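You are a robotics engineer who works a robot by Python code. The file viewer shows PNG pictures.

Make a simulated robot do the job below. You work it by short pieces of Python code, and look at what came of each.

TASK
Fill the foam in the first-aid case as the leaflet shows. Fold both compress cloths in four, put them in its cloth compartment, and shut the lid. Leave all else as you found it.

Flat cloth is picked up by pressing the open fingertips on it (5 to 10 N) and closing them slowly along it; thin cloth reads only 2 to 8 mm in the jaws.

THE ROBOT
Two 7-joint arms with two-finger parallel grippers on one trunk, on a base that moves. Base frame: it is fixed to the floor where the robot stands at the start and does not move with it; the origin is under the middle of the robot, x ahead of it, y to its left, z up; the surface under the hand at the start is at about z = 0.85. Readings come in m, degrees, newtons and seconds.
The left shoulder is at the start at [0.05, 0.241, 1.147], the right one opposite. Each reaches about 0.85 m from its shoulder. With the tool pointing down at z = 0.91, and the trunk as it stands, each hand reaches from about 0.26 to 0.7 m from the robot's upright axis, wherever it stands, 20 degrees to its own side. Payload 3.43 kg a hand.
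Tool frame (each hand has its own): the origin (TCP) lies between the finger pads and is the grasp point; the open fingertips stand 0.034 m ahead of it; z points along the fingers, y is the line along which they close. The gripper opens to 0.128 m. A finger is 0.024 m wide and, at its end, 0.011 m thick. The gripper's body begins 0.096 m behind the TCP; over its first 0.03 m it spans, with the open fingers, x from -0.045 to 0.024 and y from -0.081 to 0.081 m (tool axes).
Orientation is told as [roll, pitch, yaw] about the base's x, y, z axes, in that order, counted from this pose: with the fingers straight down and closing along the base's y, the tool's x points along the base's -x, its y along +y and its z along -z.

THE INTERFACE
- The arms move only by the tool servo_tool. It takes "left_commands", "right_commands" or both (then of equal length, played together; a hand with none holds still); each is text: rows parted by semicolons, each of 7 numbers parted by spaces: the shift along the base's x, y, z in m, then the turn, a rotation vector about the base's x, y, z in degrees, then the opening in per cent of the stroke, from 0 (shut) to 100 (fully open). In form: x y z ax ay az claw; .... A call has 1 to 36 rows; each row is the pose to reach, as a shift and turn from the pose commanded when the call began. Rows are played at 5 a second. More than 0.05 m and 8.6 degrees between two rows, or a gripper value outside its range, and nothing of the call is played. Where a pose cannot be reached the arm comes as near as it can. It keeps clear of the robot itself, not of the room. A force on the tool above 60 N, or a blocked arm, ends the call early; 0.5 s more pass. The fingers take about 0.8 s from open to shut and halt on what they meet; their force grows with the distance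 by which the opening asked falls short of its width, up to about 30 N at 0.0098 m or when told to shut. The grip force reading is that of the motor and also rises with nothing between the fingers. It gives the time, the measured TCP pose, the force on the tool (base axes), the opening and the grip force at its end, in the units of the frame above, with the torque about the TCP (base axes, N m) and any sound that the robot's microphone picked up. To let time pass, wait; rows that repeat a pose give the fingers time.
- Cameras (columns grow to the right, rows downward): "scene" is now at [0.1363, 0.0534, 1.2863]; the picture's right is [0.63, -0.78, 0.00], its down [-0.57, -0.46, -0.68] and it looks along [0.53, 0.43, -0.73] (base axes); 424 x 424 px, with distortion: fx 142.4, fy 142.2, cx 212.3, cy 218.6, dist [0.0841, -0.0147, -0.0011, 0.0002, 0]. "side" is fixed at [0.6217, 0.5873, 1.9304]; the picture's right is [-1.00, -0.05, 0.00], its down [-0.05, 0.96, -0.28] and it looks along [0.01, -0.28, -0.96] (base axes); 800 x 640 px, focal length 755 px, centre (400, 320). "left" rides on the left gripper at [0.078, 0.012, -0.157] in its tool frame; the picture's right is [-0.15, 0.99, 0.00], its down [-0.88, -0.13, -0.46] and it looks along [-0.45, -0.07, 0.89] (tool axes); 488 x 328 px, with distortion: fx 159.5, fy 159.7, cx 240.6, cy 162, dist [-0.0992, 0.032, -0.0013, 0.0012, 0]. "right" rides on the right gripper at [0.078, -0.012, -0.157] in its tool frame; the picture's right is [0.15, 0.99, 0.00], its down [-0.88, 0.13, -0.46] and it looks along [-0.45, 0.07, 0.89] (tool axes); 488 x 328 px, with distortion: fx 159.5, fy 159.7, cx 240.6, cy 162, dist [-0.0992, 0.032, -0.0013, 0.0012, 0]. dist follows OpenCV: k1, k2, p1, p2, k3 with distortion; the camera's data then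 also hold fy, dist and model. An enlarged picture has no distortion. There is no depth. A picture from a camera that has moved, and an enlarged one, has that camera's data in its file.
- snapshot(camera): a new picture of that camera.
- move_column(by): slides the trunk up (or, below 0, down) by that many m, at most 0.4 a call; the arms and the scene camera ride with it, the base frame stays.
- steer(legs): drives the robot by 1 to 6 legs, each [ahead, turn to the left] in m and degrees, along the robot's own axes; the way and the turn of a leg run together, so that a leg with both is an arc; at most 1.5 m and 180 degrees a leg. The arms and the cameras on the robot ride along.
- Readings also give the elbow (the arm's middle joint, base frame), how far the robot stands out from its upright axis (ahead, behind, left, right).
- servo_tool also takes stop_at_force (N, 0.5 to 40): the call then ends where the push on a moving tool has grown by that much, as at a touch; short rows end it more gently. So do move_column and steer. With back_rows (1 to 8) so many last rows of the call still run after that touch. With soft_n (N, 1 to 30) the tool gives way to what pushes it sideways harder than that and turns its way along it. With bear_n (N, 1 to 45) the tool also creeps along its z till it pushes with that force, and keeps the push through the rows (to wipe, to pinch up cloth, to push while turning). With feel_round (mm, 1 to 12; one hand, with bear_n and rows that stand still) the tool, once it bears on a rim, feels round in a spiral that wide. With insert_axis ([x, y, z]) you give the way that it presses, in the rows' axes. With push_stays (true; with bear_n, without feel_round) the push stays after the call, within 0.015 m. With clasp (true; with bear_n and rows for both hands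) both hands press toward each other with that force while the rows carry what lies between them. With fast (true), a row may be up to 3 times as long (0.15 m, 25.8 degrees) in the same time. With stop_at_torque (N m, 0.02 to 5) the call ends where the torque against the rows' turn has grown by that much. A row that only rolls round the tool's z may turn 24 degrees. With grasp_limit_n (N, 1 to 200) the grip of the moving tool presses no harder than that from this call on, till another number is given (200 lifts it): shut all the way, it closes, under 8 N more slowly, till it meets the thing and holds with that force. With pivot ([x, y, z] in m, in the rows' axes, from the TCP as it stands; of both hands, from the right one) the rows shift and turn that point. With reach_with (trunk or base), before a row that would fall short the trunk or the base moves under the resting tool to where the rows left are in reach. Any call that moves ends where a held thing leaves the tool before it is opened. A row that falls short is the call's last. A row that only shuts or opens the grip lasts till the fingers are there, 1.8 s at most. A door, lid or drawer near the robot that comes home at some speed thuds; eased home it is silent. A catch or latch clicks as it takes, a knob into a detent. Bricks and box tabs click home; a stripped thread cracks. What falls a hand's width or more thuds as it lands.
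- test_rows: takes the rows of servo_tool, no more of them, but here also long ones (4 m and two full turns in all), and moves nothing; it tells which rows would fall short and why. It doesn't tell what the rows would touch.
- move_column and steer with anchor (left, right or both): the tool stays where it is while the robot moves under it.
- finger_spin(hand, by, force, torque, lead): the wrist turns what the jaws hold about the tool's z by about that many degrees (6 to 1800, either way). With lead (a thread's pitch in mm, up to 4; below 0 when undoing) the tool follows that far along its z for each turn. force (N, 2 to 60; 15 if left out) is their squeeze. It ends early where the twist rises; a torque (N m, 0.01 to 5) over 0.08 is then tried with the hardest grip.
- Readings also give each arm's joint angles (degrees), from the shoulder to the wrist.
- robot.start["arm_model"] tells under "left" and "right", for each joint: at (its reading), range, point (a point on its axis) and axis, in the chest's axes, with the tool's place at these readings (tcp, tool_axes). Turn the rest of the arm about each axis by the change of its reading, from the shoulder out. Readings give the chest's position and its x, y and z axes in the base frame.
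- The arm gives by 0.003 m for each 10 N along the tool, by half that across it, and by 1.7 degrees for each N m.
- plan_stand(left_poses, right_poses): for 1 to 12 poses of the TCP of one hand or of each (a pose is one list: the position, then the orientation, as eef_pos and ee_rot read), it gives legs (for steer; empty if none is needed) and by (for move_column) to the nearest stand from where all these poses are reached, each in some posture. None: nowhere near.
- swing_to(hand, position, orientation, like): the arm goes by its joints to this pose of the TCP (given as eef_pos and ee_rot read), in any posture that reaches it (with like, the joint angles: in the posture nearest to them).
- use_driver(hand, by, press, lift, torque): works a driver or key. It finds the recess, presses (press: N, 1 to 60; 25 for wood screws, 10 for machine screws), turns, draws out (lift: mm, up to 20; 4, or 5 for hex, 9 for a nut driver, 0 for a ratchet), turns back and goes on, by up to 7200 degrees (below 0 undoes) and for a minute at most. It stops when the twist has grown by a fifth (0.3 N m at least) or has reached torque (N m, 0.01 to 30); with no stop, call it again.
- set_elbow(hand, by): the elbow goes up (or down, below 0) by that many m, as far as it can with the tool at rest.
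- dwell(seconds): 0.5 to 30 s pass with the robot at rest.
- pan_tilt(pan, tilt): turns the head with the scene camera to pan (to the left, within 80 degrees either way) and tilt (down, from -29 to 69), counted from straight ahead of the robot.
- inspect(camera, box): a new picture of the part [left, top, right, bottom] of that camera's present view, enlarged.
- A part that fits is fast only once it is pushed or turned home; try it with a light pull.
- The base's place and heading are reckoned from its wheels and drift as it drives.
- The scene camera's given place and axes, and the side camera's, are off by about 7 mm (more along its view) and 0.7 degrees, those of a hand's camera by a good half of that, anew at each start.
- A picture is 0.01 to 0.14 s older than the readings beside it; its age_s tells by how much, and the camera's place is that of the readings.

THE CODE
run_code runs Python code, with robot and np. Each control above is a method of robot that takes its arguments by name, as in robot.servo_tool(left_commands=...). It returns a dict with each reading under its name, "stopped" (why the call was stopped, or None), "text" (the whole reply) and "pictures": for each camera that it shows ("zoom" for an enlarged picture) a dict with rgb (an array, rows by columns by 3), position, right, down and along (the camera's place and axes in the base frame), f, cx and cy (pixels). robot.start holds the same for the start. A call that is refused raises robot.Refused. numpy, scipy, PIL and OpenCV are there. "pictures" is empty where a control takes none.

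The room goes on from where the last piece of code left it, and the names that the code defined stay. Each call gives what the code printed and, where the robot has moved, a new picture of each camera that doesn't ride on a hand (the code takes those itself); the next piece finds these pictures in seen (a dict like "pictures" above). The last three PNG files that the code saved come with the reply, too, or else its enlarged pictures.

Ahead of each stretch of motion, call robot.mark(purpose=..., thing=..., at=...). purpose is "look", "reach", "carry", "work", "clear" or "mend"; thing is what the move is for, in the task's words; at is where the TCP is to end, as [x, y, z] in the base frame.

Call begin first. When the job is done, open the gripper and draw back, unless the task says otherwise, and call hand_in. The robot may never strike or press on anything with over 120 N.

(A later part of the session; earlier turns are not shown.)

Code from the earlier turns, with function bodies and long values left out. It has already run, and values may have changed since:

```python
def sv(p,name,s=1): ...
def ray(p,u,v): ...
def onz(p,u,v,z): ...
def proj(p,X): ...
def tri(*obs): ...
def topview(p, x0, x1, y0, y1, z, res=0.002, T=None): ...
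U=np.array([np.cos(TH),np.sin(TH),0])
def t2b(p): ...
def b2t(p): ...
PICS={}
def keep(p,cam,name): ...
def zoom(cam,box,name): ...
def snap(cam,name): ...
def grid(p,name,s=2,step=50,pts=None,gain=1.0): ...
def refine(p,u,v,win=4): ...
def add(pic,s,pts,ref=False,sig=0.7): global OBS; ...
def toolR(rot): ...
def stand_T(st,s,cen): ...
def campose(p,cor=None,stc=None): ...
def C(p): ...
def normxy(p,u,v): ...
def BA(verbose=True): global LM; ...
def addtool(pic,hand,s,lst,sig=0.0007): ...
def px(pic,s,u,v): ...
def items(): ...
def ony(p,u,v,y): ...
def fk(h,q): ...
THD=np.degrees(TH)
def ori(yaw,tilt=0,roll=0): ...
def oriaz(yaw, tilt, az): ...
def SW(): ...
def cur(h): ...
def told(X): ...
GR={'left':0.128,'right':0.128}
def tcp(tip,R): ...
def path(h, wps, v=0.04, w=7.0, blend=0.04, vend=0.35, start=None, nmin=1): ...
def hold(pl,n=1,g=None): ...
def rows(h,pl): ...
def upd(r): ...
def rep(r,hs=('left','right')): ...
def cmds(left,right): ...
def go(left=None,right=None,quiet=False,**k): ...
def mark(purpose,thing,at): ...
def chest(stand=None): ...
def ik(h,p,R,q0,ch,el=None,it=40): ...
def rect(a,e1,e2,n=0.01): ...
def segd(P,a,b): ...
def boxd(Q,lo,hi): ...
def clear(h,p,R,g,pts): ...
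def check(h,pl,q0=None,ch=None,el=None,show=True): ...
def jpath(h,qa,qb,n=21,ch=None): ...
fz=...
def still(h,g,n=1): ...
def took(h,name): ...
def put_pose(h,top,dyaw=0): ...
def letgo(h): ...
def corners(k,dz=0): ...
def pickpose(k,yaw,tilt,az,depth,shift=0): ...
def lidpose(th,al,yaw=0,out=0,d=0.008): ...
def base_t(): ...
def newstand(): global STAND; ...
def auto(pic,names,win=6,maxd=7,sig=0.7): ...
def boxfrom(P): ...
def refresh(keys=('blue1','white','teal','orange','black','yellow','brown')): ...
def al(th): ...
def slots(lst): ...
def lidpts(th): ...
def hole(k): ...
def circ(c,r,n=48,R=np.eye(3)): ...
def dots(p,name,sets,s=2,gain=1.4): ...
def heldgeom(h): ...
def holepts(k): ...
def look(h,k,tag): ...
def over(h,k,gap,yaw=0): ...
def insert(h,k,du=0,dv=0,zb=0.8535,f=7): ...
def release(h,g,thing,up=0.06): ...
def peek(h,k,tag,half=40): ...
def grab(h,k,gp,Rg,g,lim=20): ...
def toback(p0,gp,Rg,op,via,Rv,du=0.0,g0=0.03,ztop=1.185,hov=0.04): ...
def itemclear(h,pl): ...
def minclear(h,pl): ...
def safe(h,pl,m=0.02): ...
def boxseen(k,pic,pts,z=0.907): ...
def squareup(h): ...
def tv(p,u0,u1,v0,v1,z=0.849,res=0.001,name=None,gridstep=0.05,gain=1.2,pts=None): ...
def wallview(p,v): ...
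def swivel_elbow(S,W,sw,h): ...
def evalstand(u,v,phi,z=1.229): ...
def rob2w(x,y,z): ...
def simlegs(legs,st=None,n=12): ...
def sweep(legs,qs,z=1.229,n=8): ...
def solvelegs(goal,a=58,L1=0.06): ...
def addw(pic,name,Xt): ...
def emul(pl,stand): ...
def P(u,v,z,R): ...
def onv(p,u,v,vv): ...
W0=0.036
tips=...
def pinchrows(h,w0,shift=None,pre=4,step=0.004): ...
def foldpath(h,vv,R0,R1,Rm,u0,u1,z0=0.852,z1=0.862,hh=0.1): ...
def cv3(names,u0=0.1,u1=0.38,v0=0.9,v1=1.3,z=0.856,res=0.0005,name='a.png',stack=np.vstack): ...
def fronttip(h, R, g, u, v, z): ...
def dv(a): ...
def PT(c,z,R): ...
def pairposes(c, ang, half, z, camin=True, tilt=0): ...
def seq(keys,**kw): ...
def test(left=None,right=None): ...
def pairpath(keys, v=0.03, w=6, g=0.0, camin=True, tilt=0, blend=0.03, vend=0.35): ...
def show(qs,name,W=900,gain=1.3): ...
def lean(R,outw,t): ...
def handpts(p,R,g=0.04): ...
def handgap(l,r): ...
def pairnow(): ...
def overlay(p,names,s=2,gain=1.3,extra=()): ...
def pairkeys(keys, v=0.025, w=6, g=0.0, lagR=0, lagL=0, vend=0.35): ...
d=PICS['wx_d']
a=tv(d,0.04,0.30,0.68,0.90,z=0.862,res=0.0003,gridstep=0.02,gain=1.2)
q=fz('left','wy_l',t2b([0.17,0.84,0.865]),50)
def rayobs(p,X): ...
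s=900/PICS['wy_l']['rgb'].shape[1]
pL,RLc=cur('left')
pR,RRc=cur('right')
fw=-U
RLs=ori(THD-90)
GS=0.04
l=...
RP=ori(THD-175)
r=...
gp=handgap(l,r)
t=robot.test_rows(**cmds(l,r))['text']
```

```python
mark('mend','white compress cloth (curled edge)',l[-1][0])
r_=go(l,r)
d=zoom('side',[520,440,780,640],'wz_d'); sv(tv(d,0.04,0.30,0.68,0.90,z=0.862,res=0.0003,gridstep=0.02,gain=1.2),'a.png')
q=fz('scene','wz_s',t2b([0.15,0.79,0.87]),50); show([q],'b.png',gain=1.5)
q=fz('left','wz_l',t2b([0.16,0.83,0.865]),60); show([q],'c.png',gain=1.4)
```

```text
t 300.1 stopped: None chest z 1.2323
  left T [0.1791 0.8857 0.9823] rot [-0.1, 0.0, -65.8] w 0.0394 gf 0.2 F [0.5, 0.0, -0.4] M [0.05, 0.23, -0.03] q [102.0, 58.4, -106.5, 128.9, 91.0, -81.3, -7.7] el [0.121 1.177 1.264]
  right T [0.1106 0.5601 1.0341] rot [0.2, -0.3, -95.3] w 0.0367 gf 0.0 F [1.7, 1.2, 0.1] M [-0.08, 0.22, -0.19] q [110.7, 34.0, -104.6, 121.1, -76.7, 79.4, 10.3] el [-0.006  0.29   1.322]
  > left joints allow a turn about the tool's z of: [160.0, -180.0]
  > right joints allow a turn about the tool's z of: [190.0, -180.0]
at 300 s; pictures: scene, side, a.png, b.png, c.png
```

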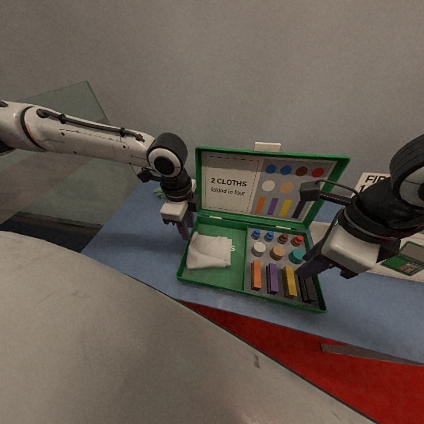

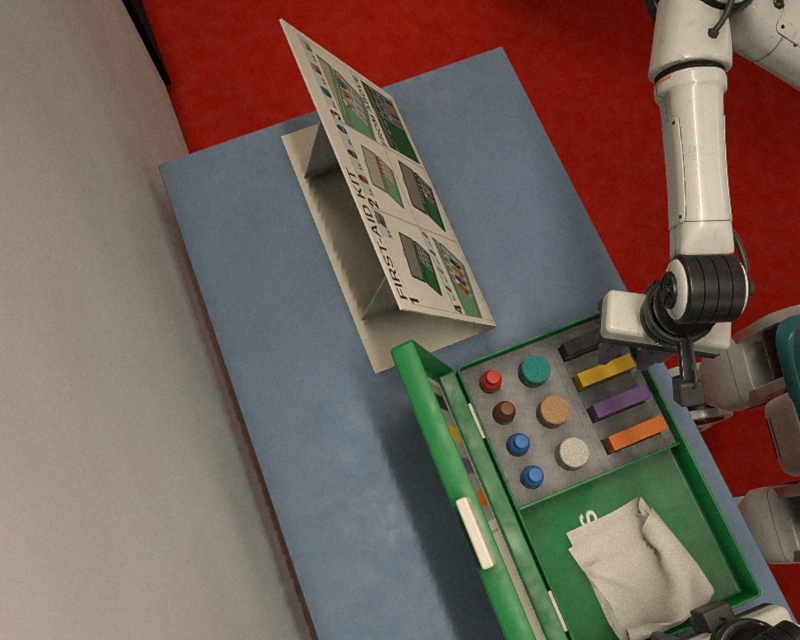

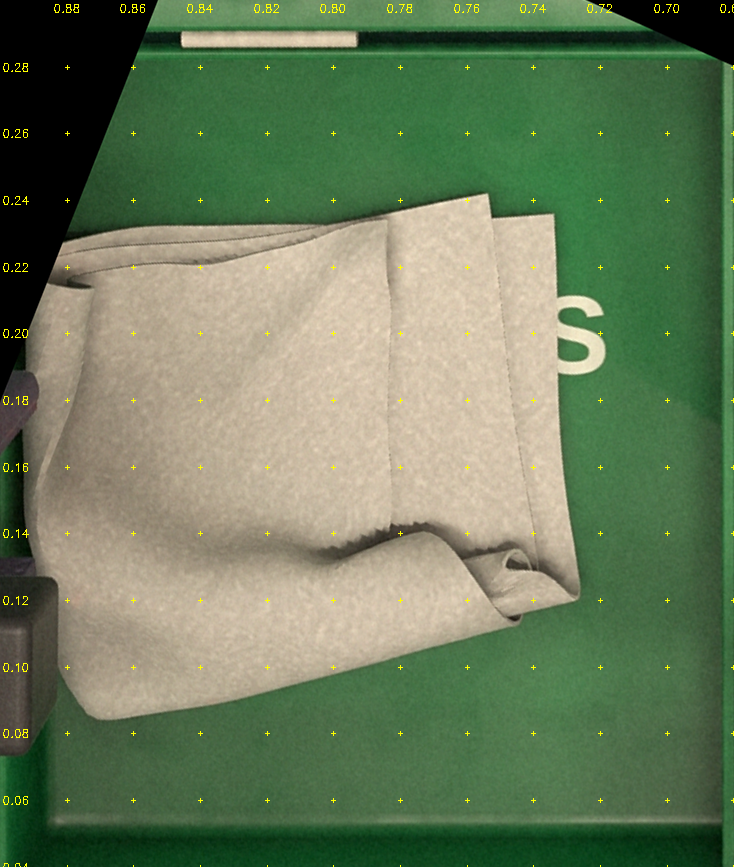

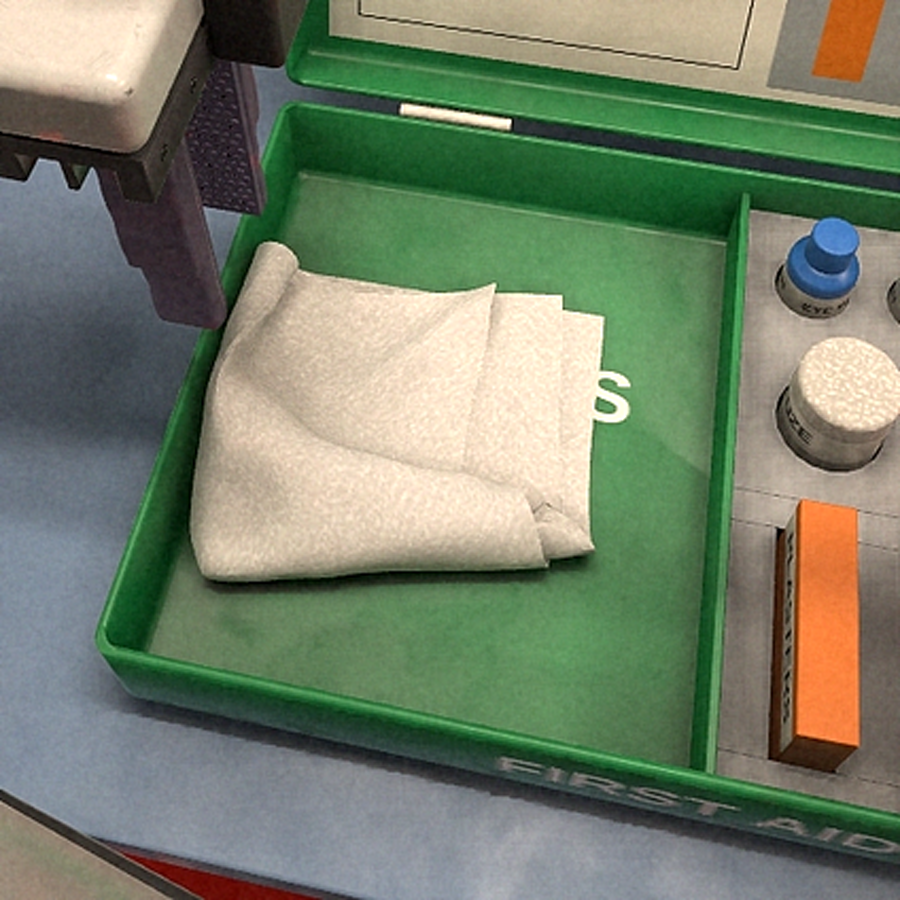

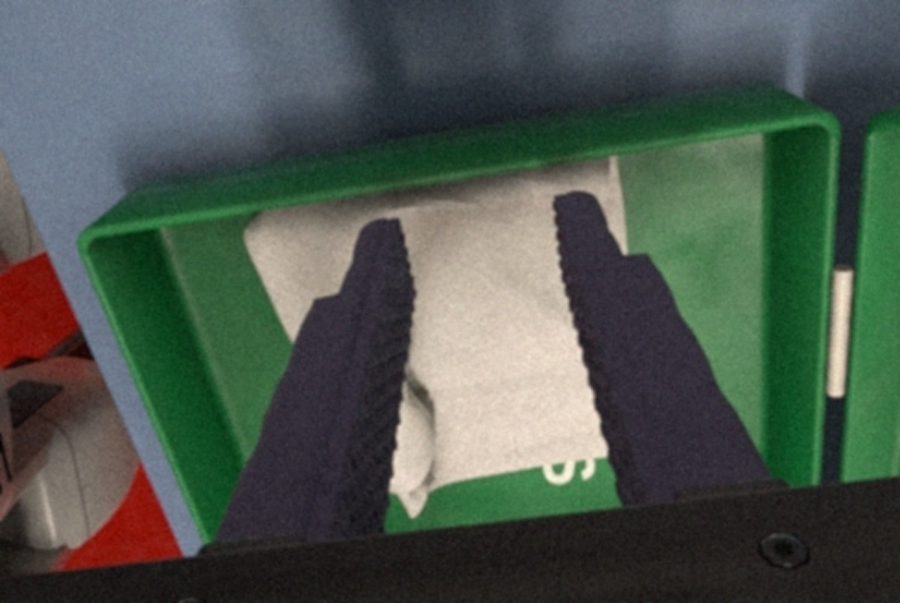

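```python
RS=lean(ori(THD+0),-90,4)   # body leans to the right, so the right finger is the lower one
hS=P(0.203,0.776,0.885,RS)
l=path('left',[(P(0.195,0.82,0.93,ori(THD-35)),ori(THD-35),0.048),(hS+[0,0,0.015],RS,0.048,0.01),(hS,RS,0.048)],v=0.025,w=8)
check('left',l); print(min(handgap(l,still('right',W0))))
for b in(-.024,.024): print(b2t(hS+RS@np.array([0,b,0.034])).round(4))
mark('mend','white compress cloth (top layer)',hS-[0,0,0.022])
r_=go(l)
q=fz('left','xa_l',t2b([0.19,0.79,0.862]),75); show([q],'b.png',gain=1.4)
sv(tv(q,0.08,0.27,0.70,0.90,z=0.863,res=0.00025,gridstep=0.02,gain=1.3),'a.png')
```

```text
left 14 rows ikerr 0.0000 {'leaflet': (0.274, 'body', 13), 'wall': (0.35, 'body', 6), 'lid': (0.066, 'body', 6), 'glass': (0.12, 'upper', 0)} q [  93.   31. -108.  110.   87.  -77.   92.] elbow [0.194 1.045 1.241] 
     qmin [  93.   31. -108.  110.   87.  -81.   -4.] qmax [ 102.   57. -106.  128.   91.  -77.   92.]
0.061
[0.203  0.7521 0.8833]
[0.203  0.7999 0.8867]
t 303.5 stopped: None chest z 1.2323
  left T [0.2033 0.7739 0.9186] rot [4.1, 0.0, 24.8] w 0.0475 gf 0.0 F [2.5, 1.3, 2.0] M [-0.13, 0.59, -0.02] q [92.6, 30.7, -107.8, 109.5, 86.8, -77.9, 92.4] el [0.194 1.045 1.239]
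  > left joints allow a turn about the tool's z of: [260.0, -80.0]
at 304 s; pictures: scene, side, b.png, a.png
```

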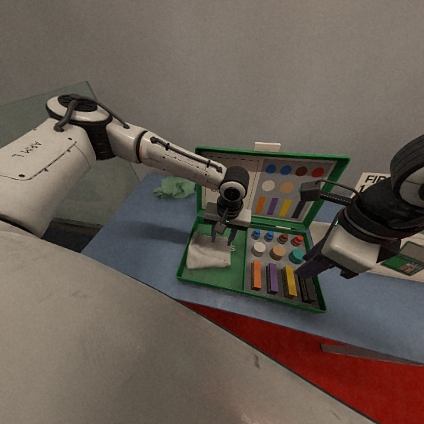

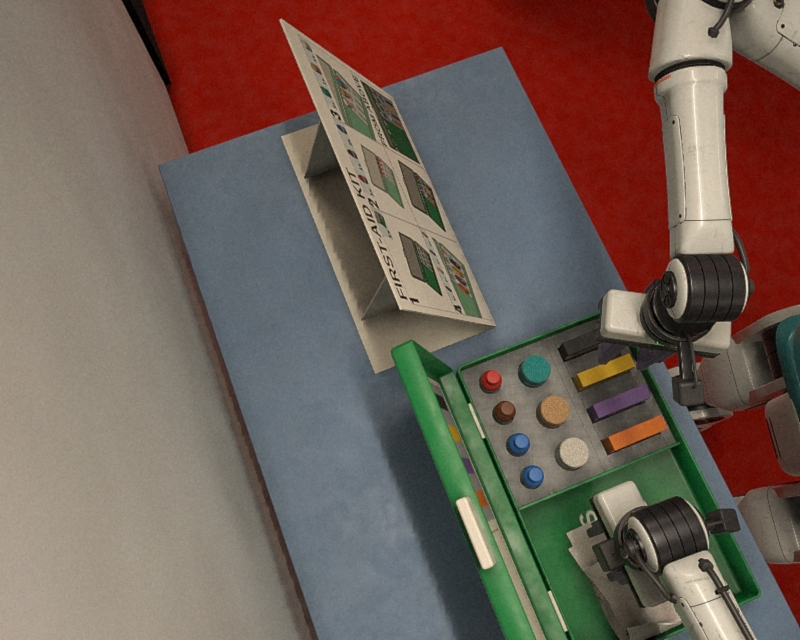

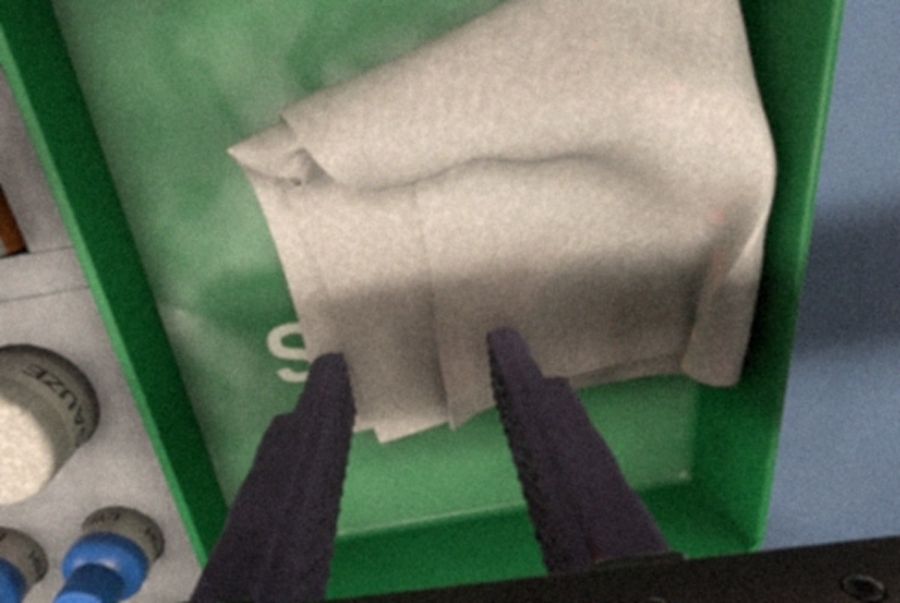

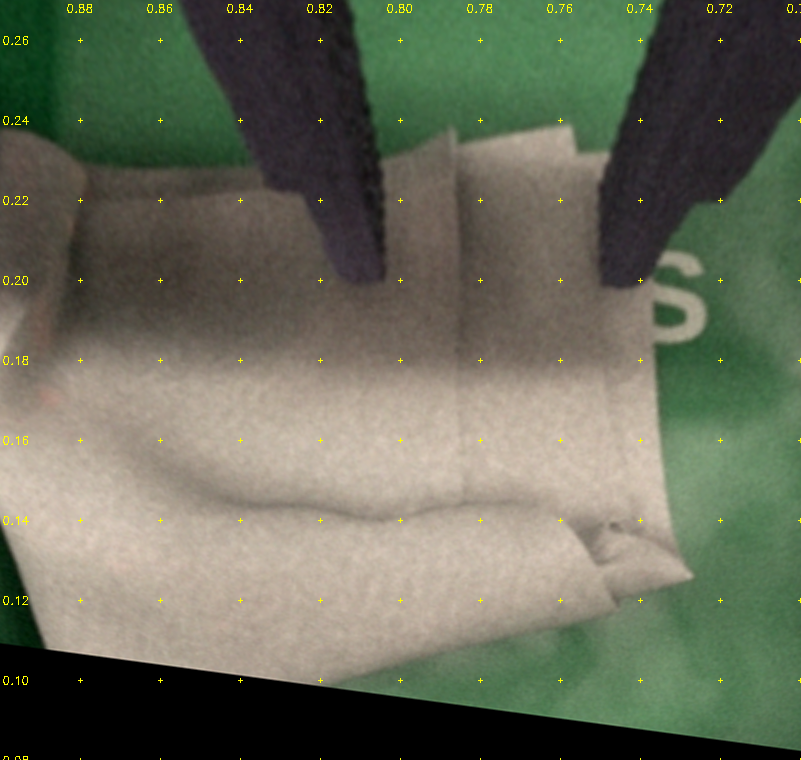

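```python
tS=P(0.203,0.7785,0.8645,RS)
r_=go(path('left',[(tS,RS,0.048)],v=0.012))
p,R=cur('left'); Vv=t2b([0,1,0])-t2b([0,0,0])
pl=[(p,R,0.048)]*4+[(p-0.002*i*Vv,R,0.048-0.004*i) for i in range(1,9)]
r_=go(hold(pl,1),bear_n=5)
q=fz('left','xb_l',t2b([0.19,0.79,0.862]),75); show([q],'b.png',gain=1.4)
q=fz('scene','xb_s',t2b([0.15,0.79,0.87]),50); show([q],'a.png',gain=1.5)
```

```text
t 304.6 stopped: None chest z 1.2297
  left T [0.2029 0.7756 0.899 ] rot [4.1, 0.0, 24.3] w 0.0475 gf 0.1 F [1.4, 2.3, 1.7] M [-0.25, 0.27, 0.22] q [91.9, 30.3, -110.2, 109.0, 85.4, -75.4, 92.1] el [0.194 1.043 1.232]
  > left joints allow a turn about the tool's z of: [260.0, -80.0]
t 307.4 stopped: None chest z 1.2298
  left T [0.2032 0.7615 0.893 ] rot [4.0, -0.1, 24.3] w 0.0157 gf 0.1 F [-1.7, 3.2, 8.2] M [-0.31, 0.37, 0.03] q [90.7, 27.6, -109.7, 106.6, 85.0, -75.3, 92.7] el [0.198 1.029 1.226]
  > left joints allow a turn about the tool's z of: [260.0, -80.0]
at 307 s; pictures: scene, side, b.png, a.png
```

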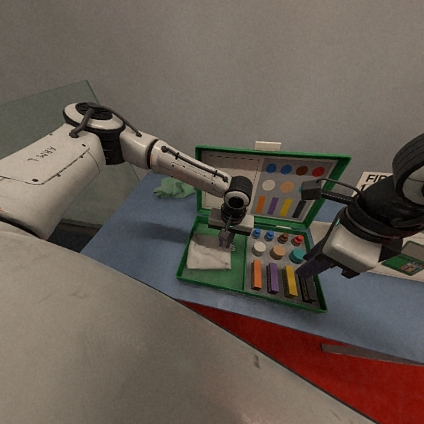

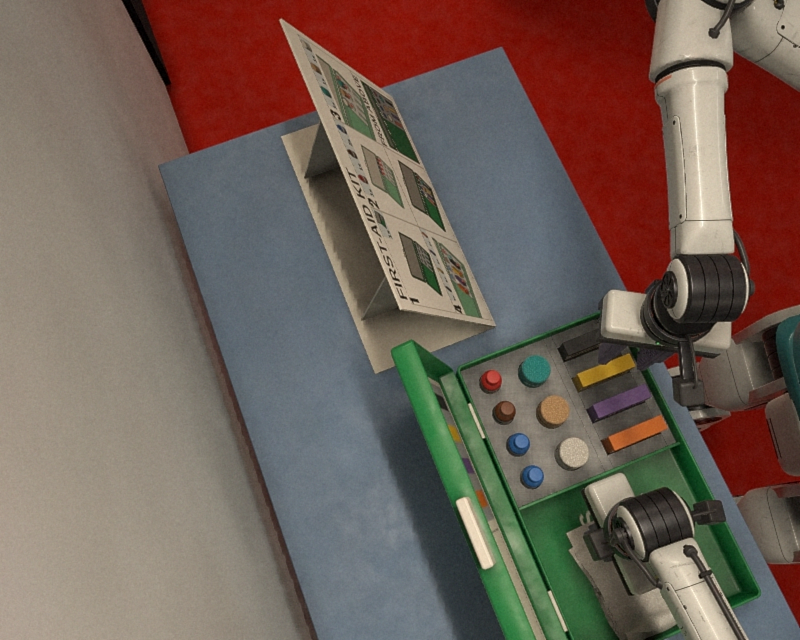

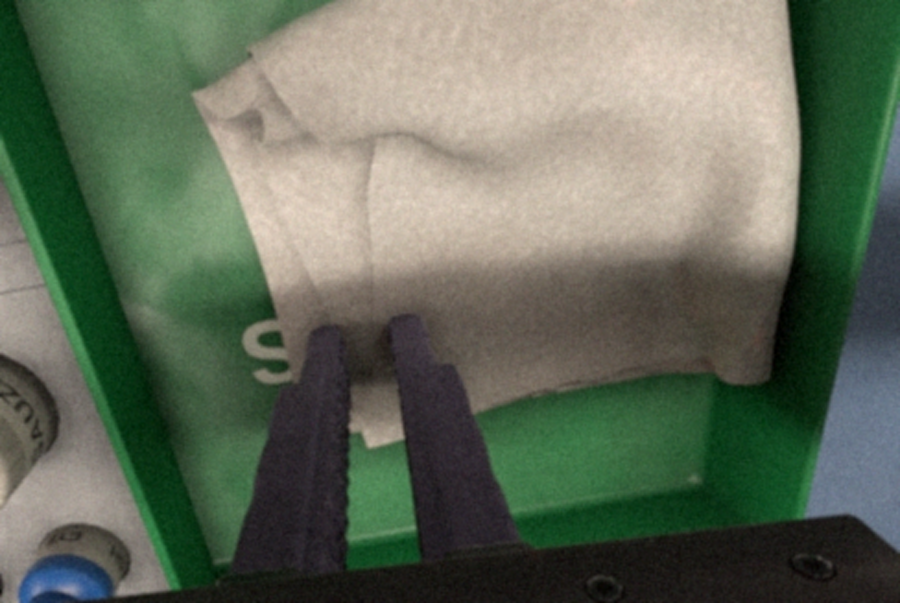

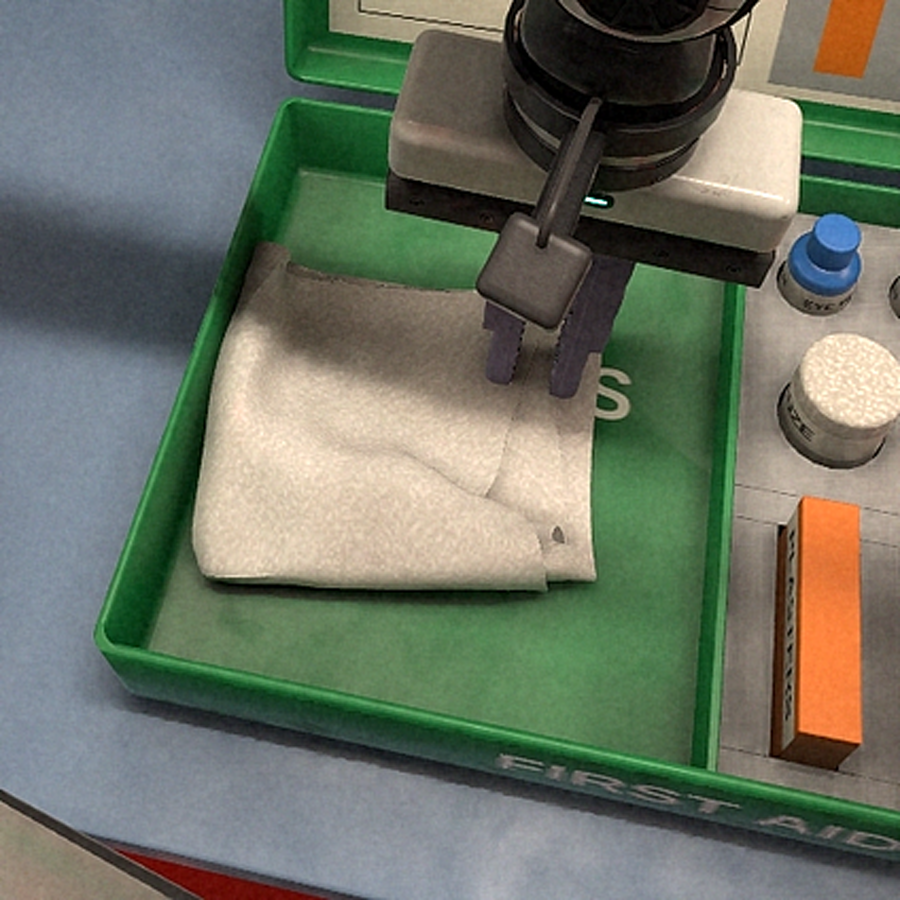

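```python
p,R=cur('left')
pl=[(p-0.002*i*Vv,R,0.016-0.004*i) for i in range(1,3)]+[(p-(0.004+0.004*i)*Vv,R,0.008) for i in range(1,6)]
r_=go(hold(pl,1),bear_n=5)
p,R=cur('left')
mark('clear','white compress cloth',t2b([0.2,0.86,1.0]))
RG0=ori(THD+0)
l=path('left',[(p+[0,0,0.03],R,0.02,0.015),(P(0.2,0.86,0.975,RG0),RG0,0.036)],v=0.03)
check('left',l); r_=go(l)
d=zoom('side',[520,440,780,640],'xc_d'); sv(tv(d,0.04,0.30,0.68,0.90,z=0.862,res=0.0003,gridstep=0.02,gain=1.2),'a.png')
q=fz('scene','xc_s',t2b([0.15,0.79,0.87]),50); show([q],'b.png',gain=1.5)
q=fz('left','xc_l',t2b([0.16,0.79,0.865]),55); show([q],'c.png',gain=1.4)
```

```text
t 309.5 stopped: None chest z 1.2297
  left T [0.2032 0.7353 0.8925] rot [4.1, -0.2, 24.3] w 0.0081 gf 0.1 F [0.6, 2.5, 5.6] M [-0.37, 0.23, 0.07] q [89.8, 23.0, -108.6, 102.8, 85.6, -76.0, 93.5] el [0.202 1.004 1.222]
  > left joints allow a turn about the tool's z of: [260.0, -80.0]
left 8 rows ikerr 0.0000 {'leaflet': (0.235, 'body', 0), 'wall': (0.358, 'wrist', 1), 'lid': (0.073, 'body', 0), 'glass': (0.142, 'upper', 7)} q [ 104.   53. -103.  123.   96.  -84.   82.] elbow [0.139 1.153 1.274] 
     qmin [  91.   23. -108.  104.   87.  -84.   82.] qmax [ 104.   53. -103.  123.   96.  -77.   93.]
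t 311.5 stopped: None chest z 1.2292
  left T [0.1994 0.8609 1.0075] rot [-0.4, 0.4, 24.2] w 0.0362 gf 0.1 F [2.3, 1.3, -1.0] M [-0.06, 0.46, -0.18] q [103.1, 53.2, -102.2, 122.9, 96.2, -84.1, 81.3] el [0.138 1.156 1.271]
  > left joints allow a turn about the tool's z of: [250.0, -90.0]
at 311 s; pictures: scene, side, a.png, b.png, c.png
```

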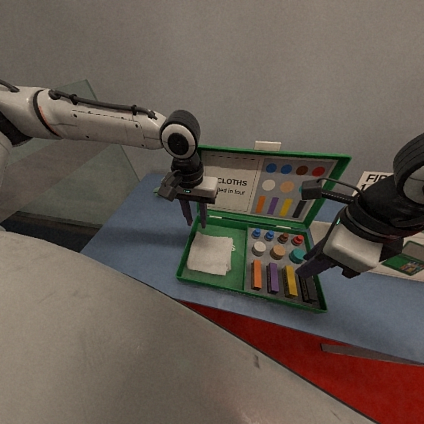

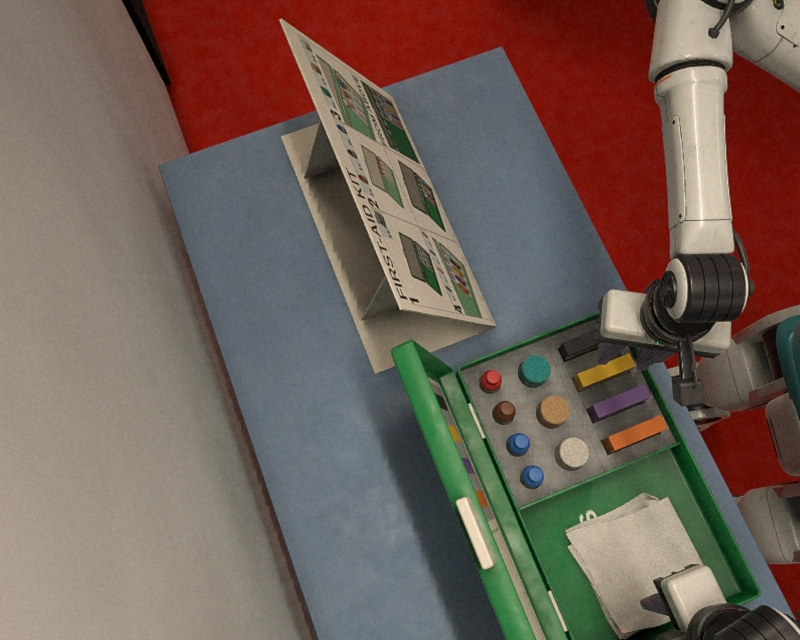

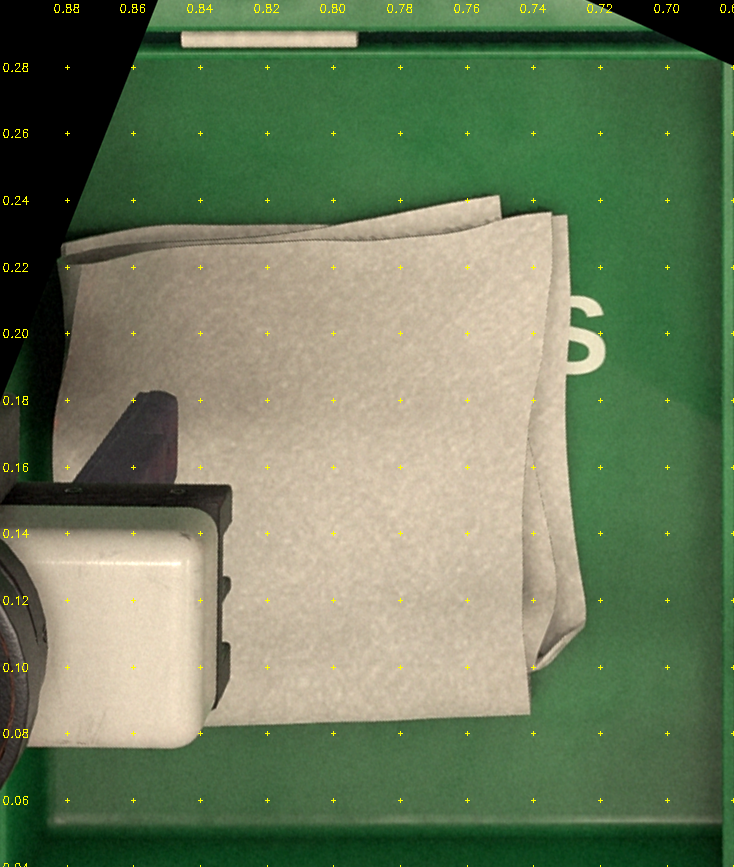

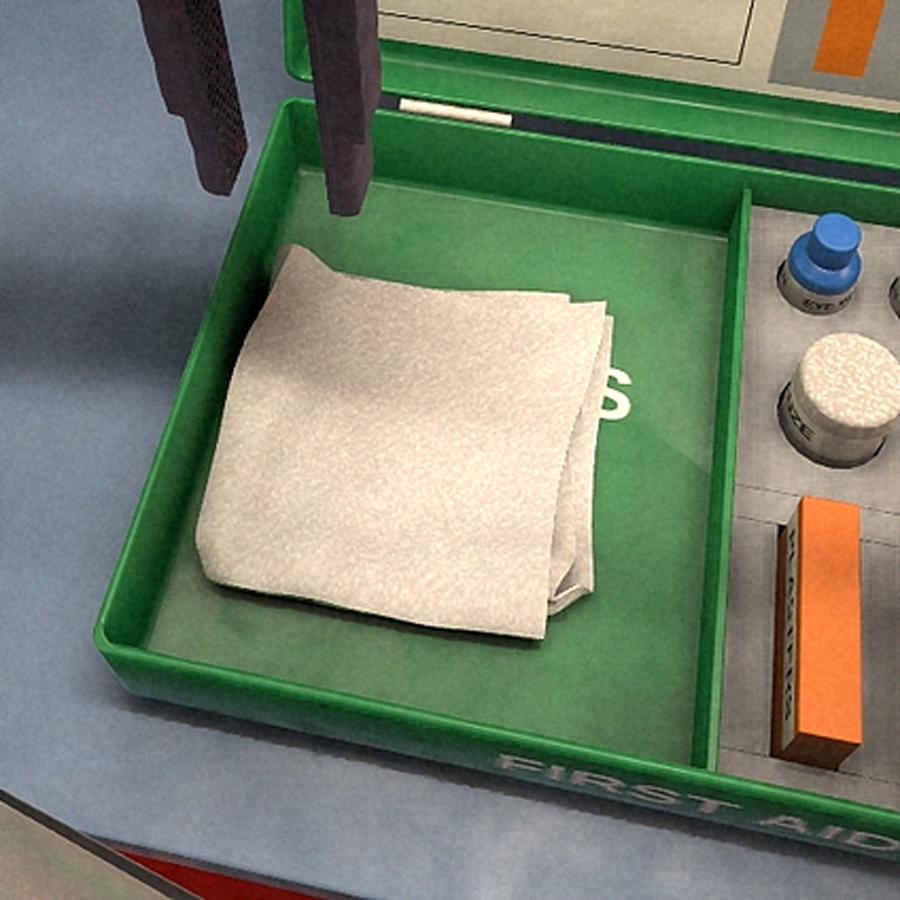

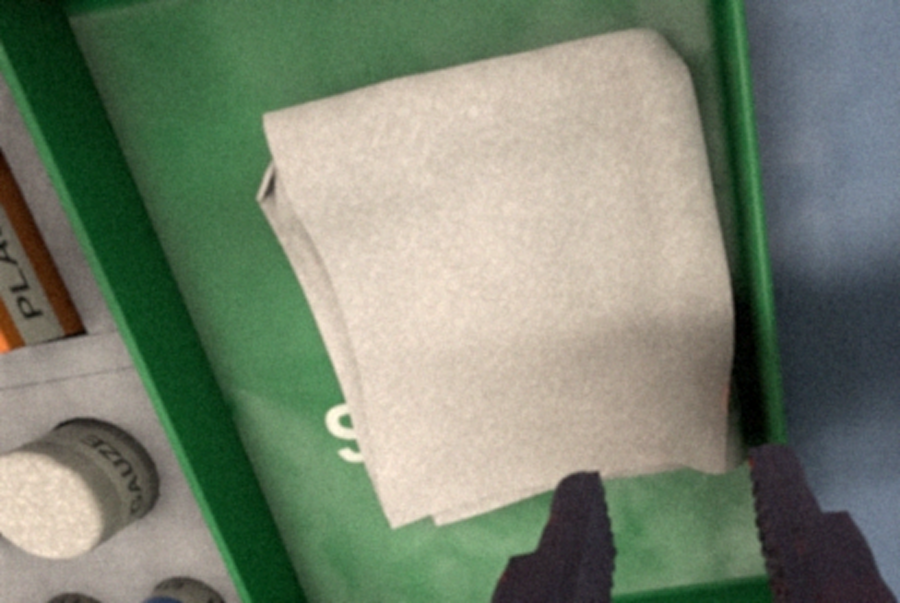

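```python
q=fz('scene','ga_s',t2b([0.5,1.07,0.86]),32); show([q],'a.png',gain=1.5)
ims=[tv(PICS[n],0.38,0.62,0.92,1.22,z=0.856,res=0.0005,gridstep=0.02,gain=1.3) for n in('wi_l','wi_r')]
sv(np.vstack(ims),'b.png')
print(base_t(), b2t(chest()[0]))
```

```text
(np.float64(-0.2095300128898203), np.float64(0.7492092339182225), np.float64(-13.048588256489994)) [-0.2109  0.7459  1.2292]
at 311 s; pictures: a.png, b.png
```

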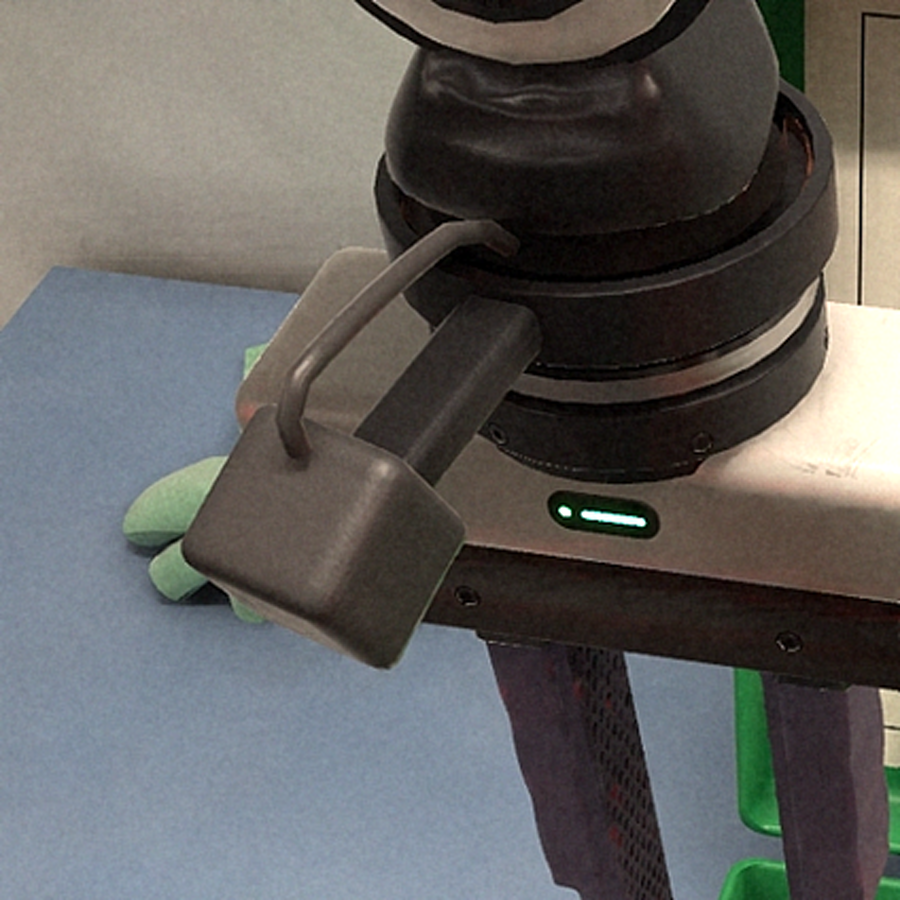

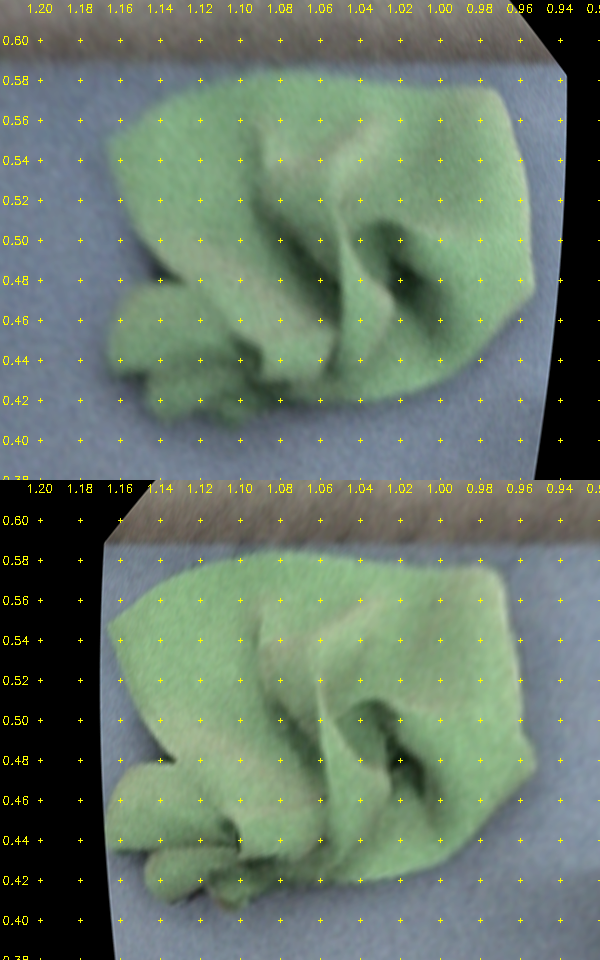

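```python
RA=ori(THD-12,27); print(b2t(t2b([0,0,0])+RA[:,2]).round(3), b2t(t2b([0,0,0])+RA[:,1]).round(3))
hA=P(0.532,1.152,0.895,RA)
Rm=ori(THD-4,10)
l=path('left',[(P(0.24,1.02,0.985,Rm),Rm,0.036,0.06),(P(0.48,1.14,0.96,RA),RA,0.032,0.05),(hA,RA,0.032)],v=0.04)
if safe('left',l,0.03):
    mark('reach','green compress cloth (corner)',P(0.54,1.152,0.853,RA))
    r_=go(l)
    q=fz('left','gb_l',t2b([0.53,1.13,0.855]),60); show([q],'a.png',gain=1.5)
    sv(tv(q,0.46,0.60,1.06,1.22,z=0.853,res=0.0002,gridstep=0.02,gain=1.4),'b.png')
    q=fz('scene','gb_s',t2b([0.52,1.1,0.86]),32); show([q],'c.png',gain=1.5)
```

```text
[ 0.444 -0.094 -0.891] [0.208 0.978 0.   ]
left 15 rows ikerr 0.0000 {'leaflet': (0.392, 'body', 0), 'wall': (0.069, 'fing', 14), 'lid': (0.086, 'fing', 2), 'glass': (0.033, 'upper', 5)} q [  86.   59. -105.   51.  105.  -48.  -10.] elbow [0.121 1.179 1.212] 
     qmin [  86.   57. -106.   51.   82.  -86.  -10.] qmax [ 107.   85. -103.  128.  105.  -48.   79.]
safe True
t 314.9 stopped: None chest z 1.2301
  left T [0.5176 1.1554 0.9239] rot [0.2, -27.1, 12.7] w 0.0332 gf 0.0 F [1.2, 1.9, 1.4] M [-0.38, 0.29, 0.0] q [84.5, 59.0, -102.3, 51.2, 102.8, -48.1, -9.3] el [0.121 1.179 1.209]
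  > left joints allow a turn about the tool's z of: [160.0, -180.0]
at 315 s; pictures: scene, side, a.png, b.png, c.png
```

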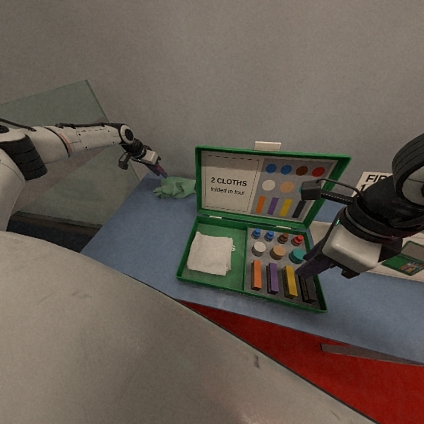

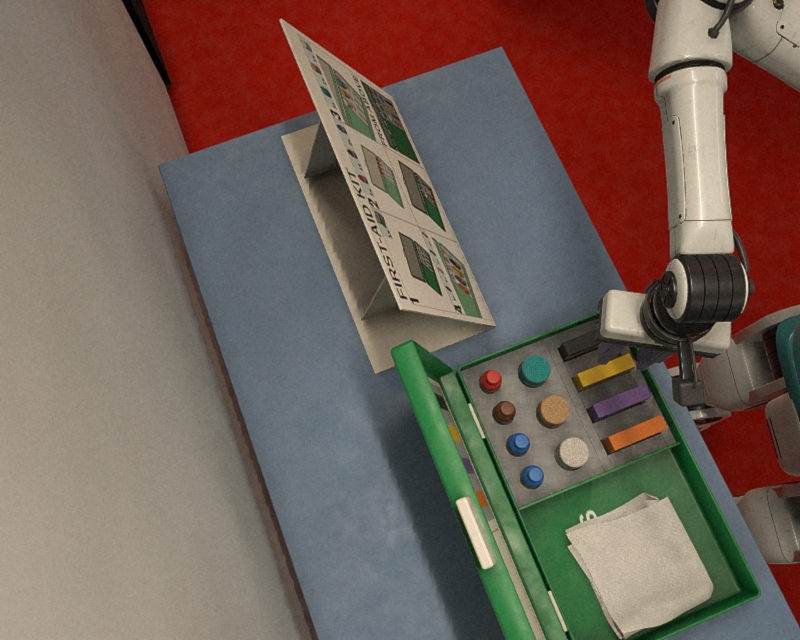

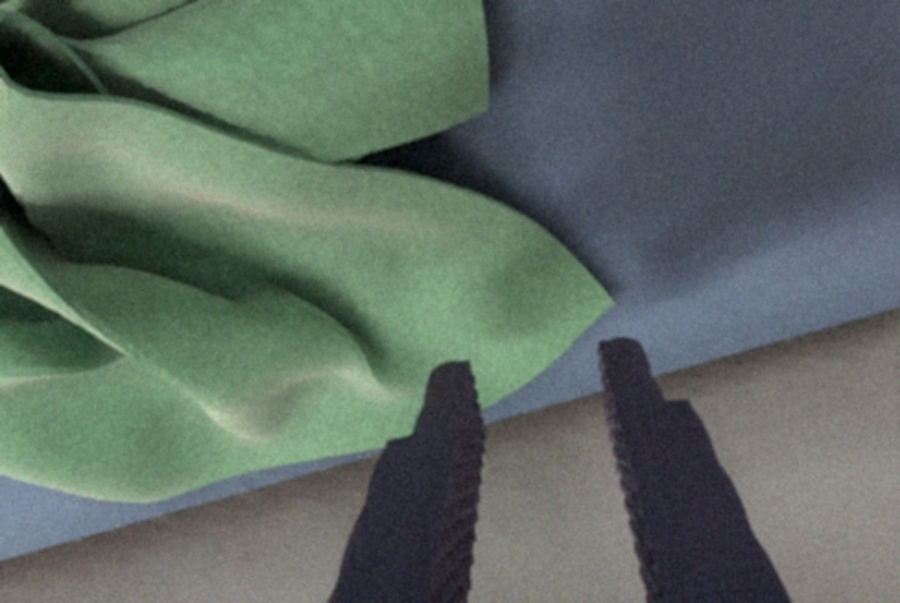

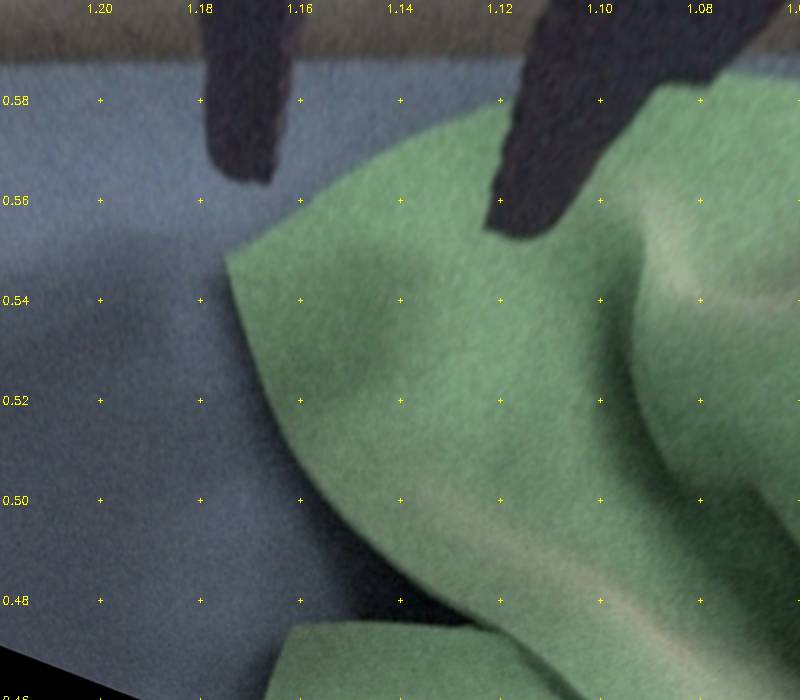

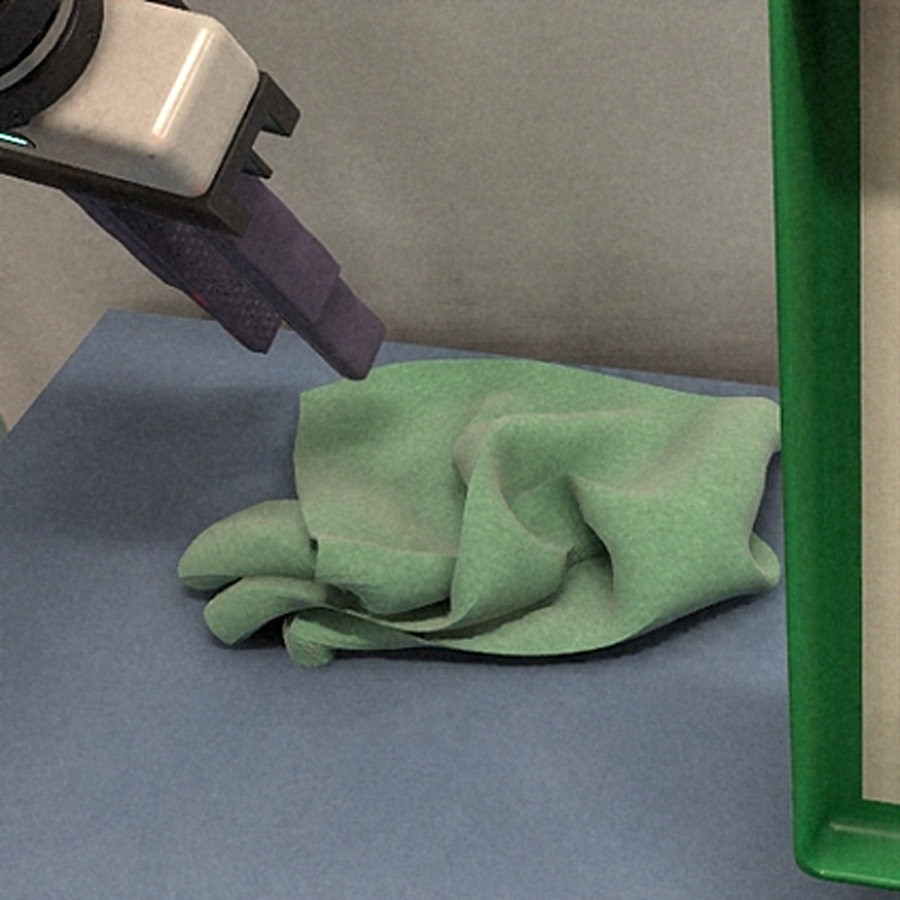

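```python
RA2=lean(RA,78,2)
tA=P(0.549,1.162,0.8585,RA2)
for b in(-.013,.013): print(b2t(tA+RA2@np.array([0.012,b,0.034])).round(4))
l=path('left',[(tA-0.015*RA2[:,2],RA2,0.026,0.006),(tA,RA2,0.026)],v=0.014)
r_=go(l)
q=fz('left','gc_l',t2b([0.545,1.16,0.853]),36); show([q],'a.png',gain=1.6)
print(np.round(tips('left'),4))
```

```text
[0.5358 1.1513 0.8535]
[0.5412 1.1767 0.8526]
t 316.4 stopped: None chest z 1.2301
  left T [0.5341 1.1662 0.8893] rot [-2.3, -27.0, 13.2] w 0.0251 gf 0.0 F [1.8, 2.4, 0.5] M [-0.6, 0.46, -0.05] q [76.3, 50.0, -95.4, 30.7, 113.1, -49.9, -25.5] el [0.146 1.141 1.177]
  > left joints allow a turn about the tool's z of: [140.0, -200.0]
[[0.5568 1.1475 0.8649]
 [0.5622 1.172  0.864 ]
 [0.5358 1.1517 0.854 ]
 [0.5412 1.1762 0.8531]]
at 316 s; pictures: scene, side, a.png
```

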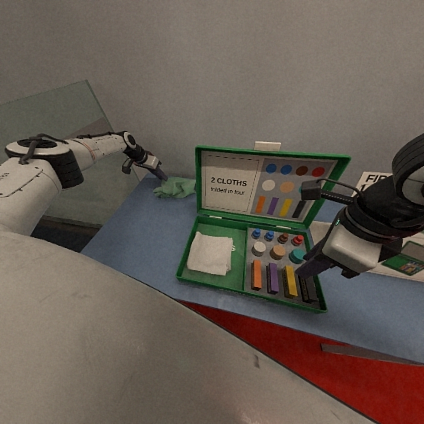

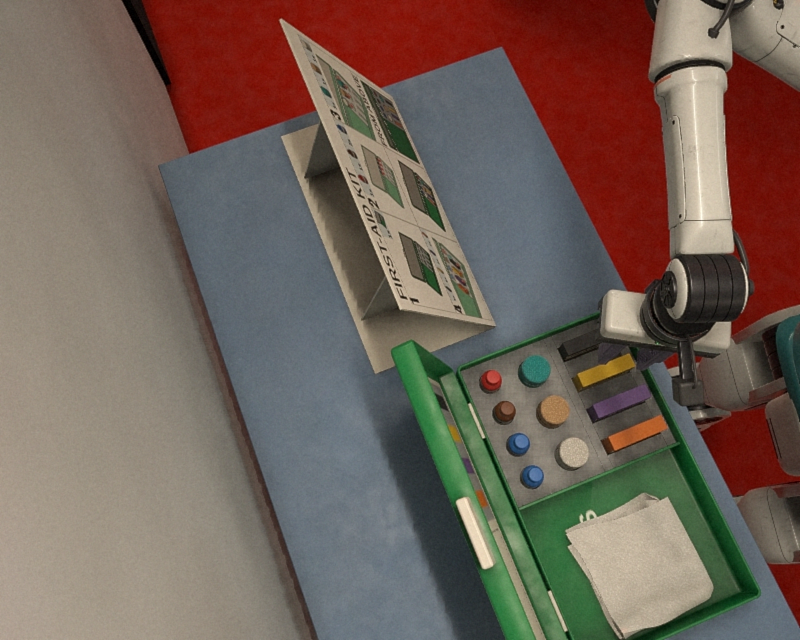

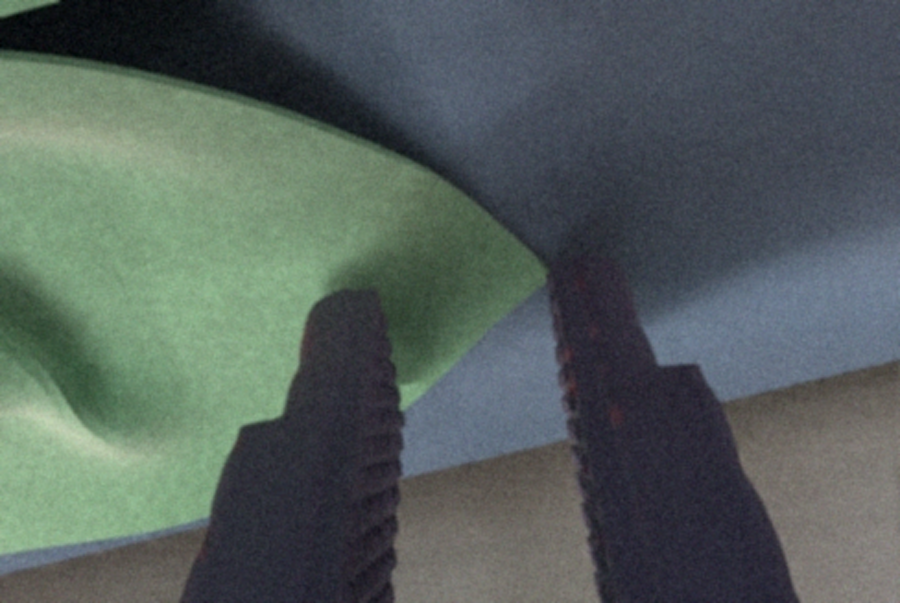

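```python
def T2(d): return t2b(list(d)+[0]*(3-len(d)))-t2b([0,0,0])
p,R=cur('left'); p2=p-0.003*T2((0.978,-0.208)); sh=-0.012*T2((0.208,0.978))
pl=[(p2,R,0.026)]*4+[(p2+sh*i/7,R,0.026*(1-i/7)) for i in range(1,8)]
r_=go(hold(pl,3),bear_n=7)
q=fz('left','gd_l',t2b([0.545,1.155,0.853]),36); show([q],'a.png',gain=1.6)
```

```text
t 319.4 stopped: None chest z 1.2302
  left T [0.5326 1.1551 0.887 ] rot [-2.2, -27.3, 13.5] w 0.0024 gf 18.7 F [1.8, 5.1, 8.8] M [-0.61, 0.51, -0.16] q [76.4, 51.3, -96.2, 35.5, 110.7, -47.9, -21.0] el [0.143 1.147 1.179]
  > left joints allow a turn about the tool's z of: [150.0, -200.0]
at 319 s; pictures: scene, side, a.png
```

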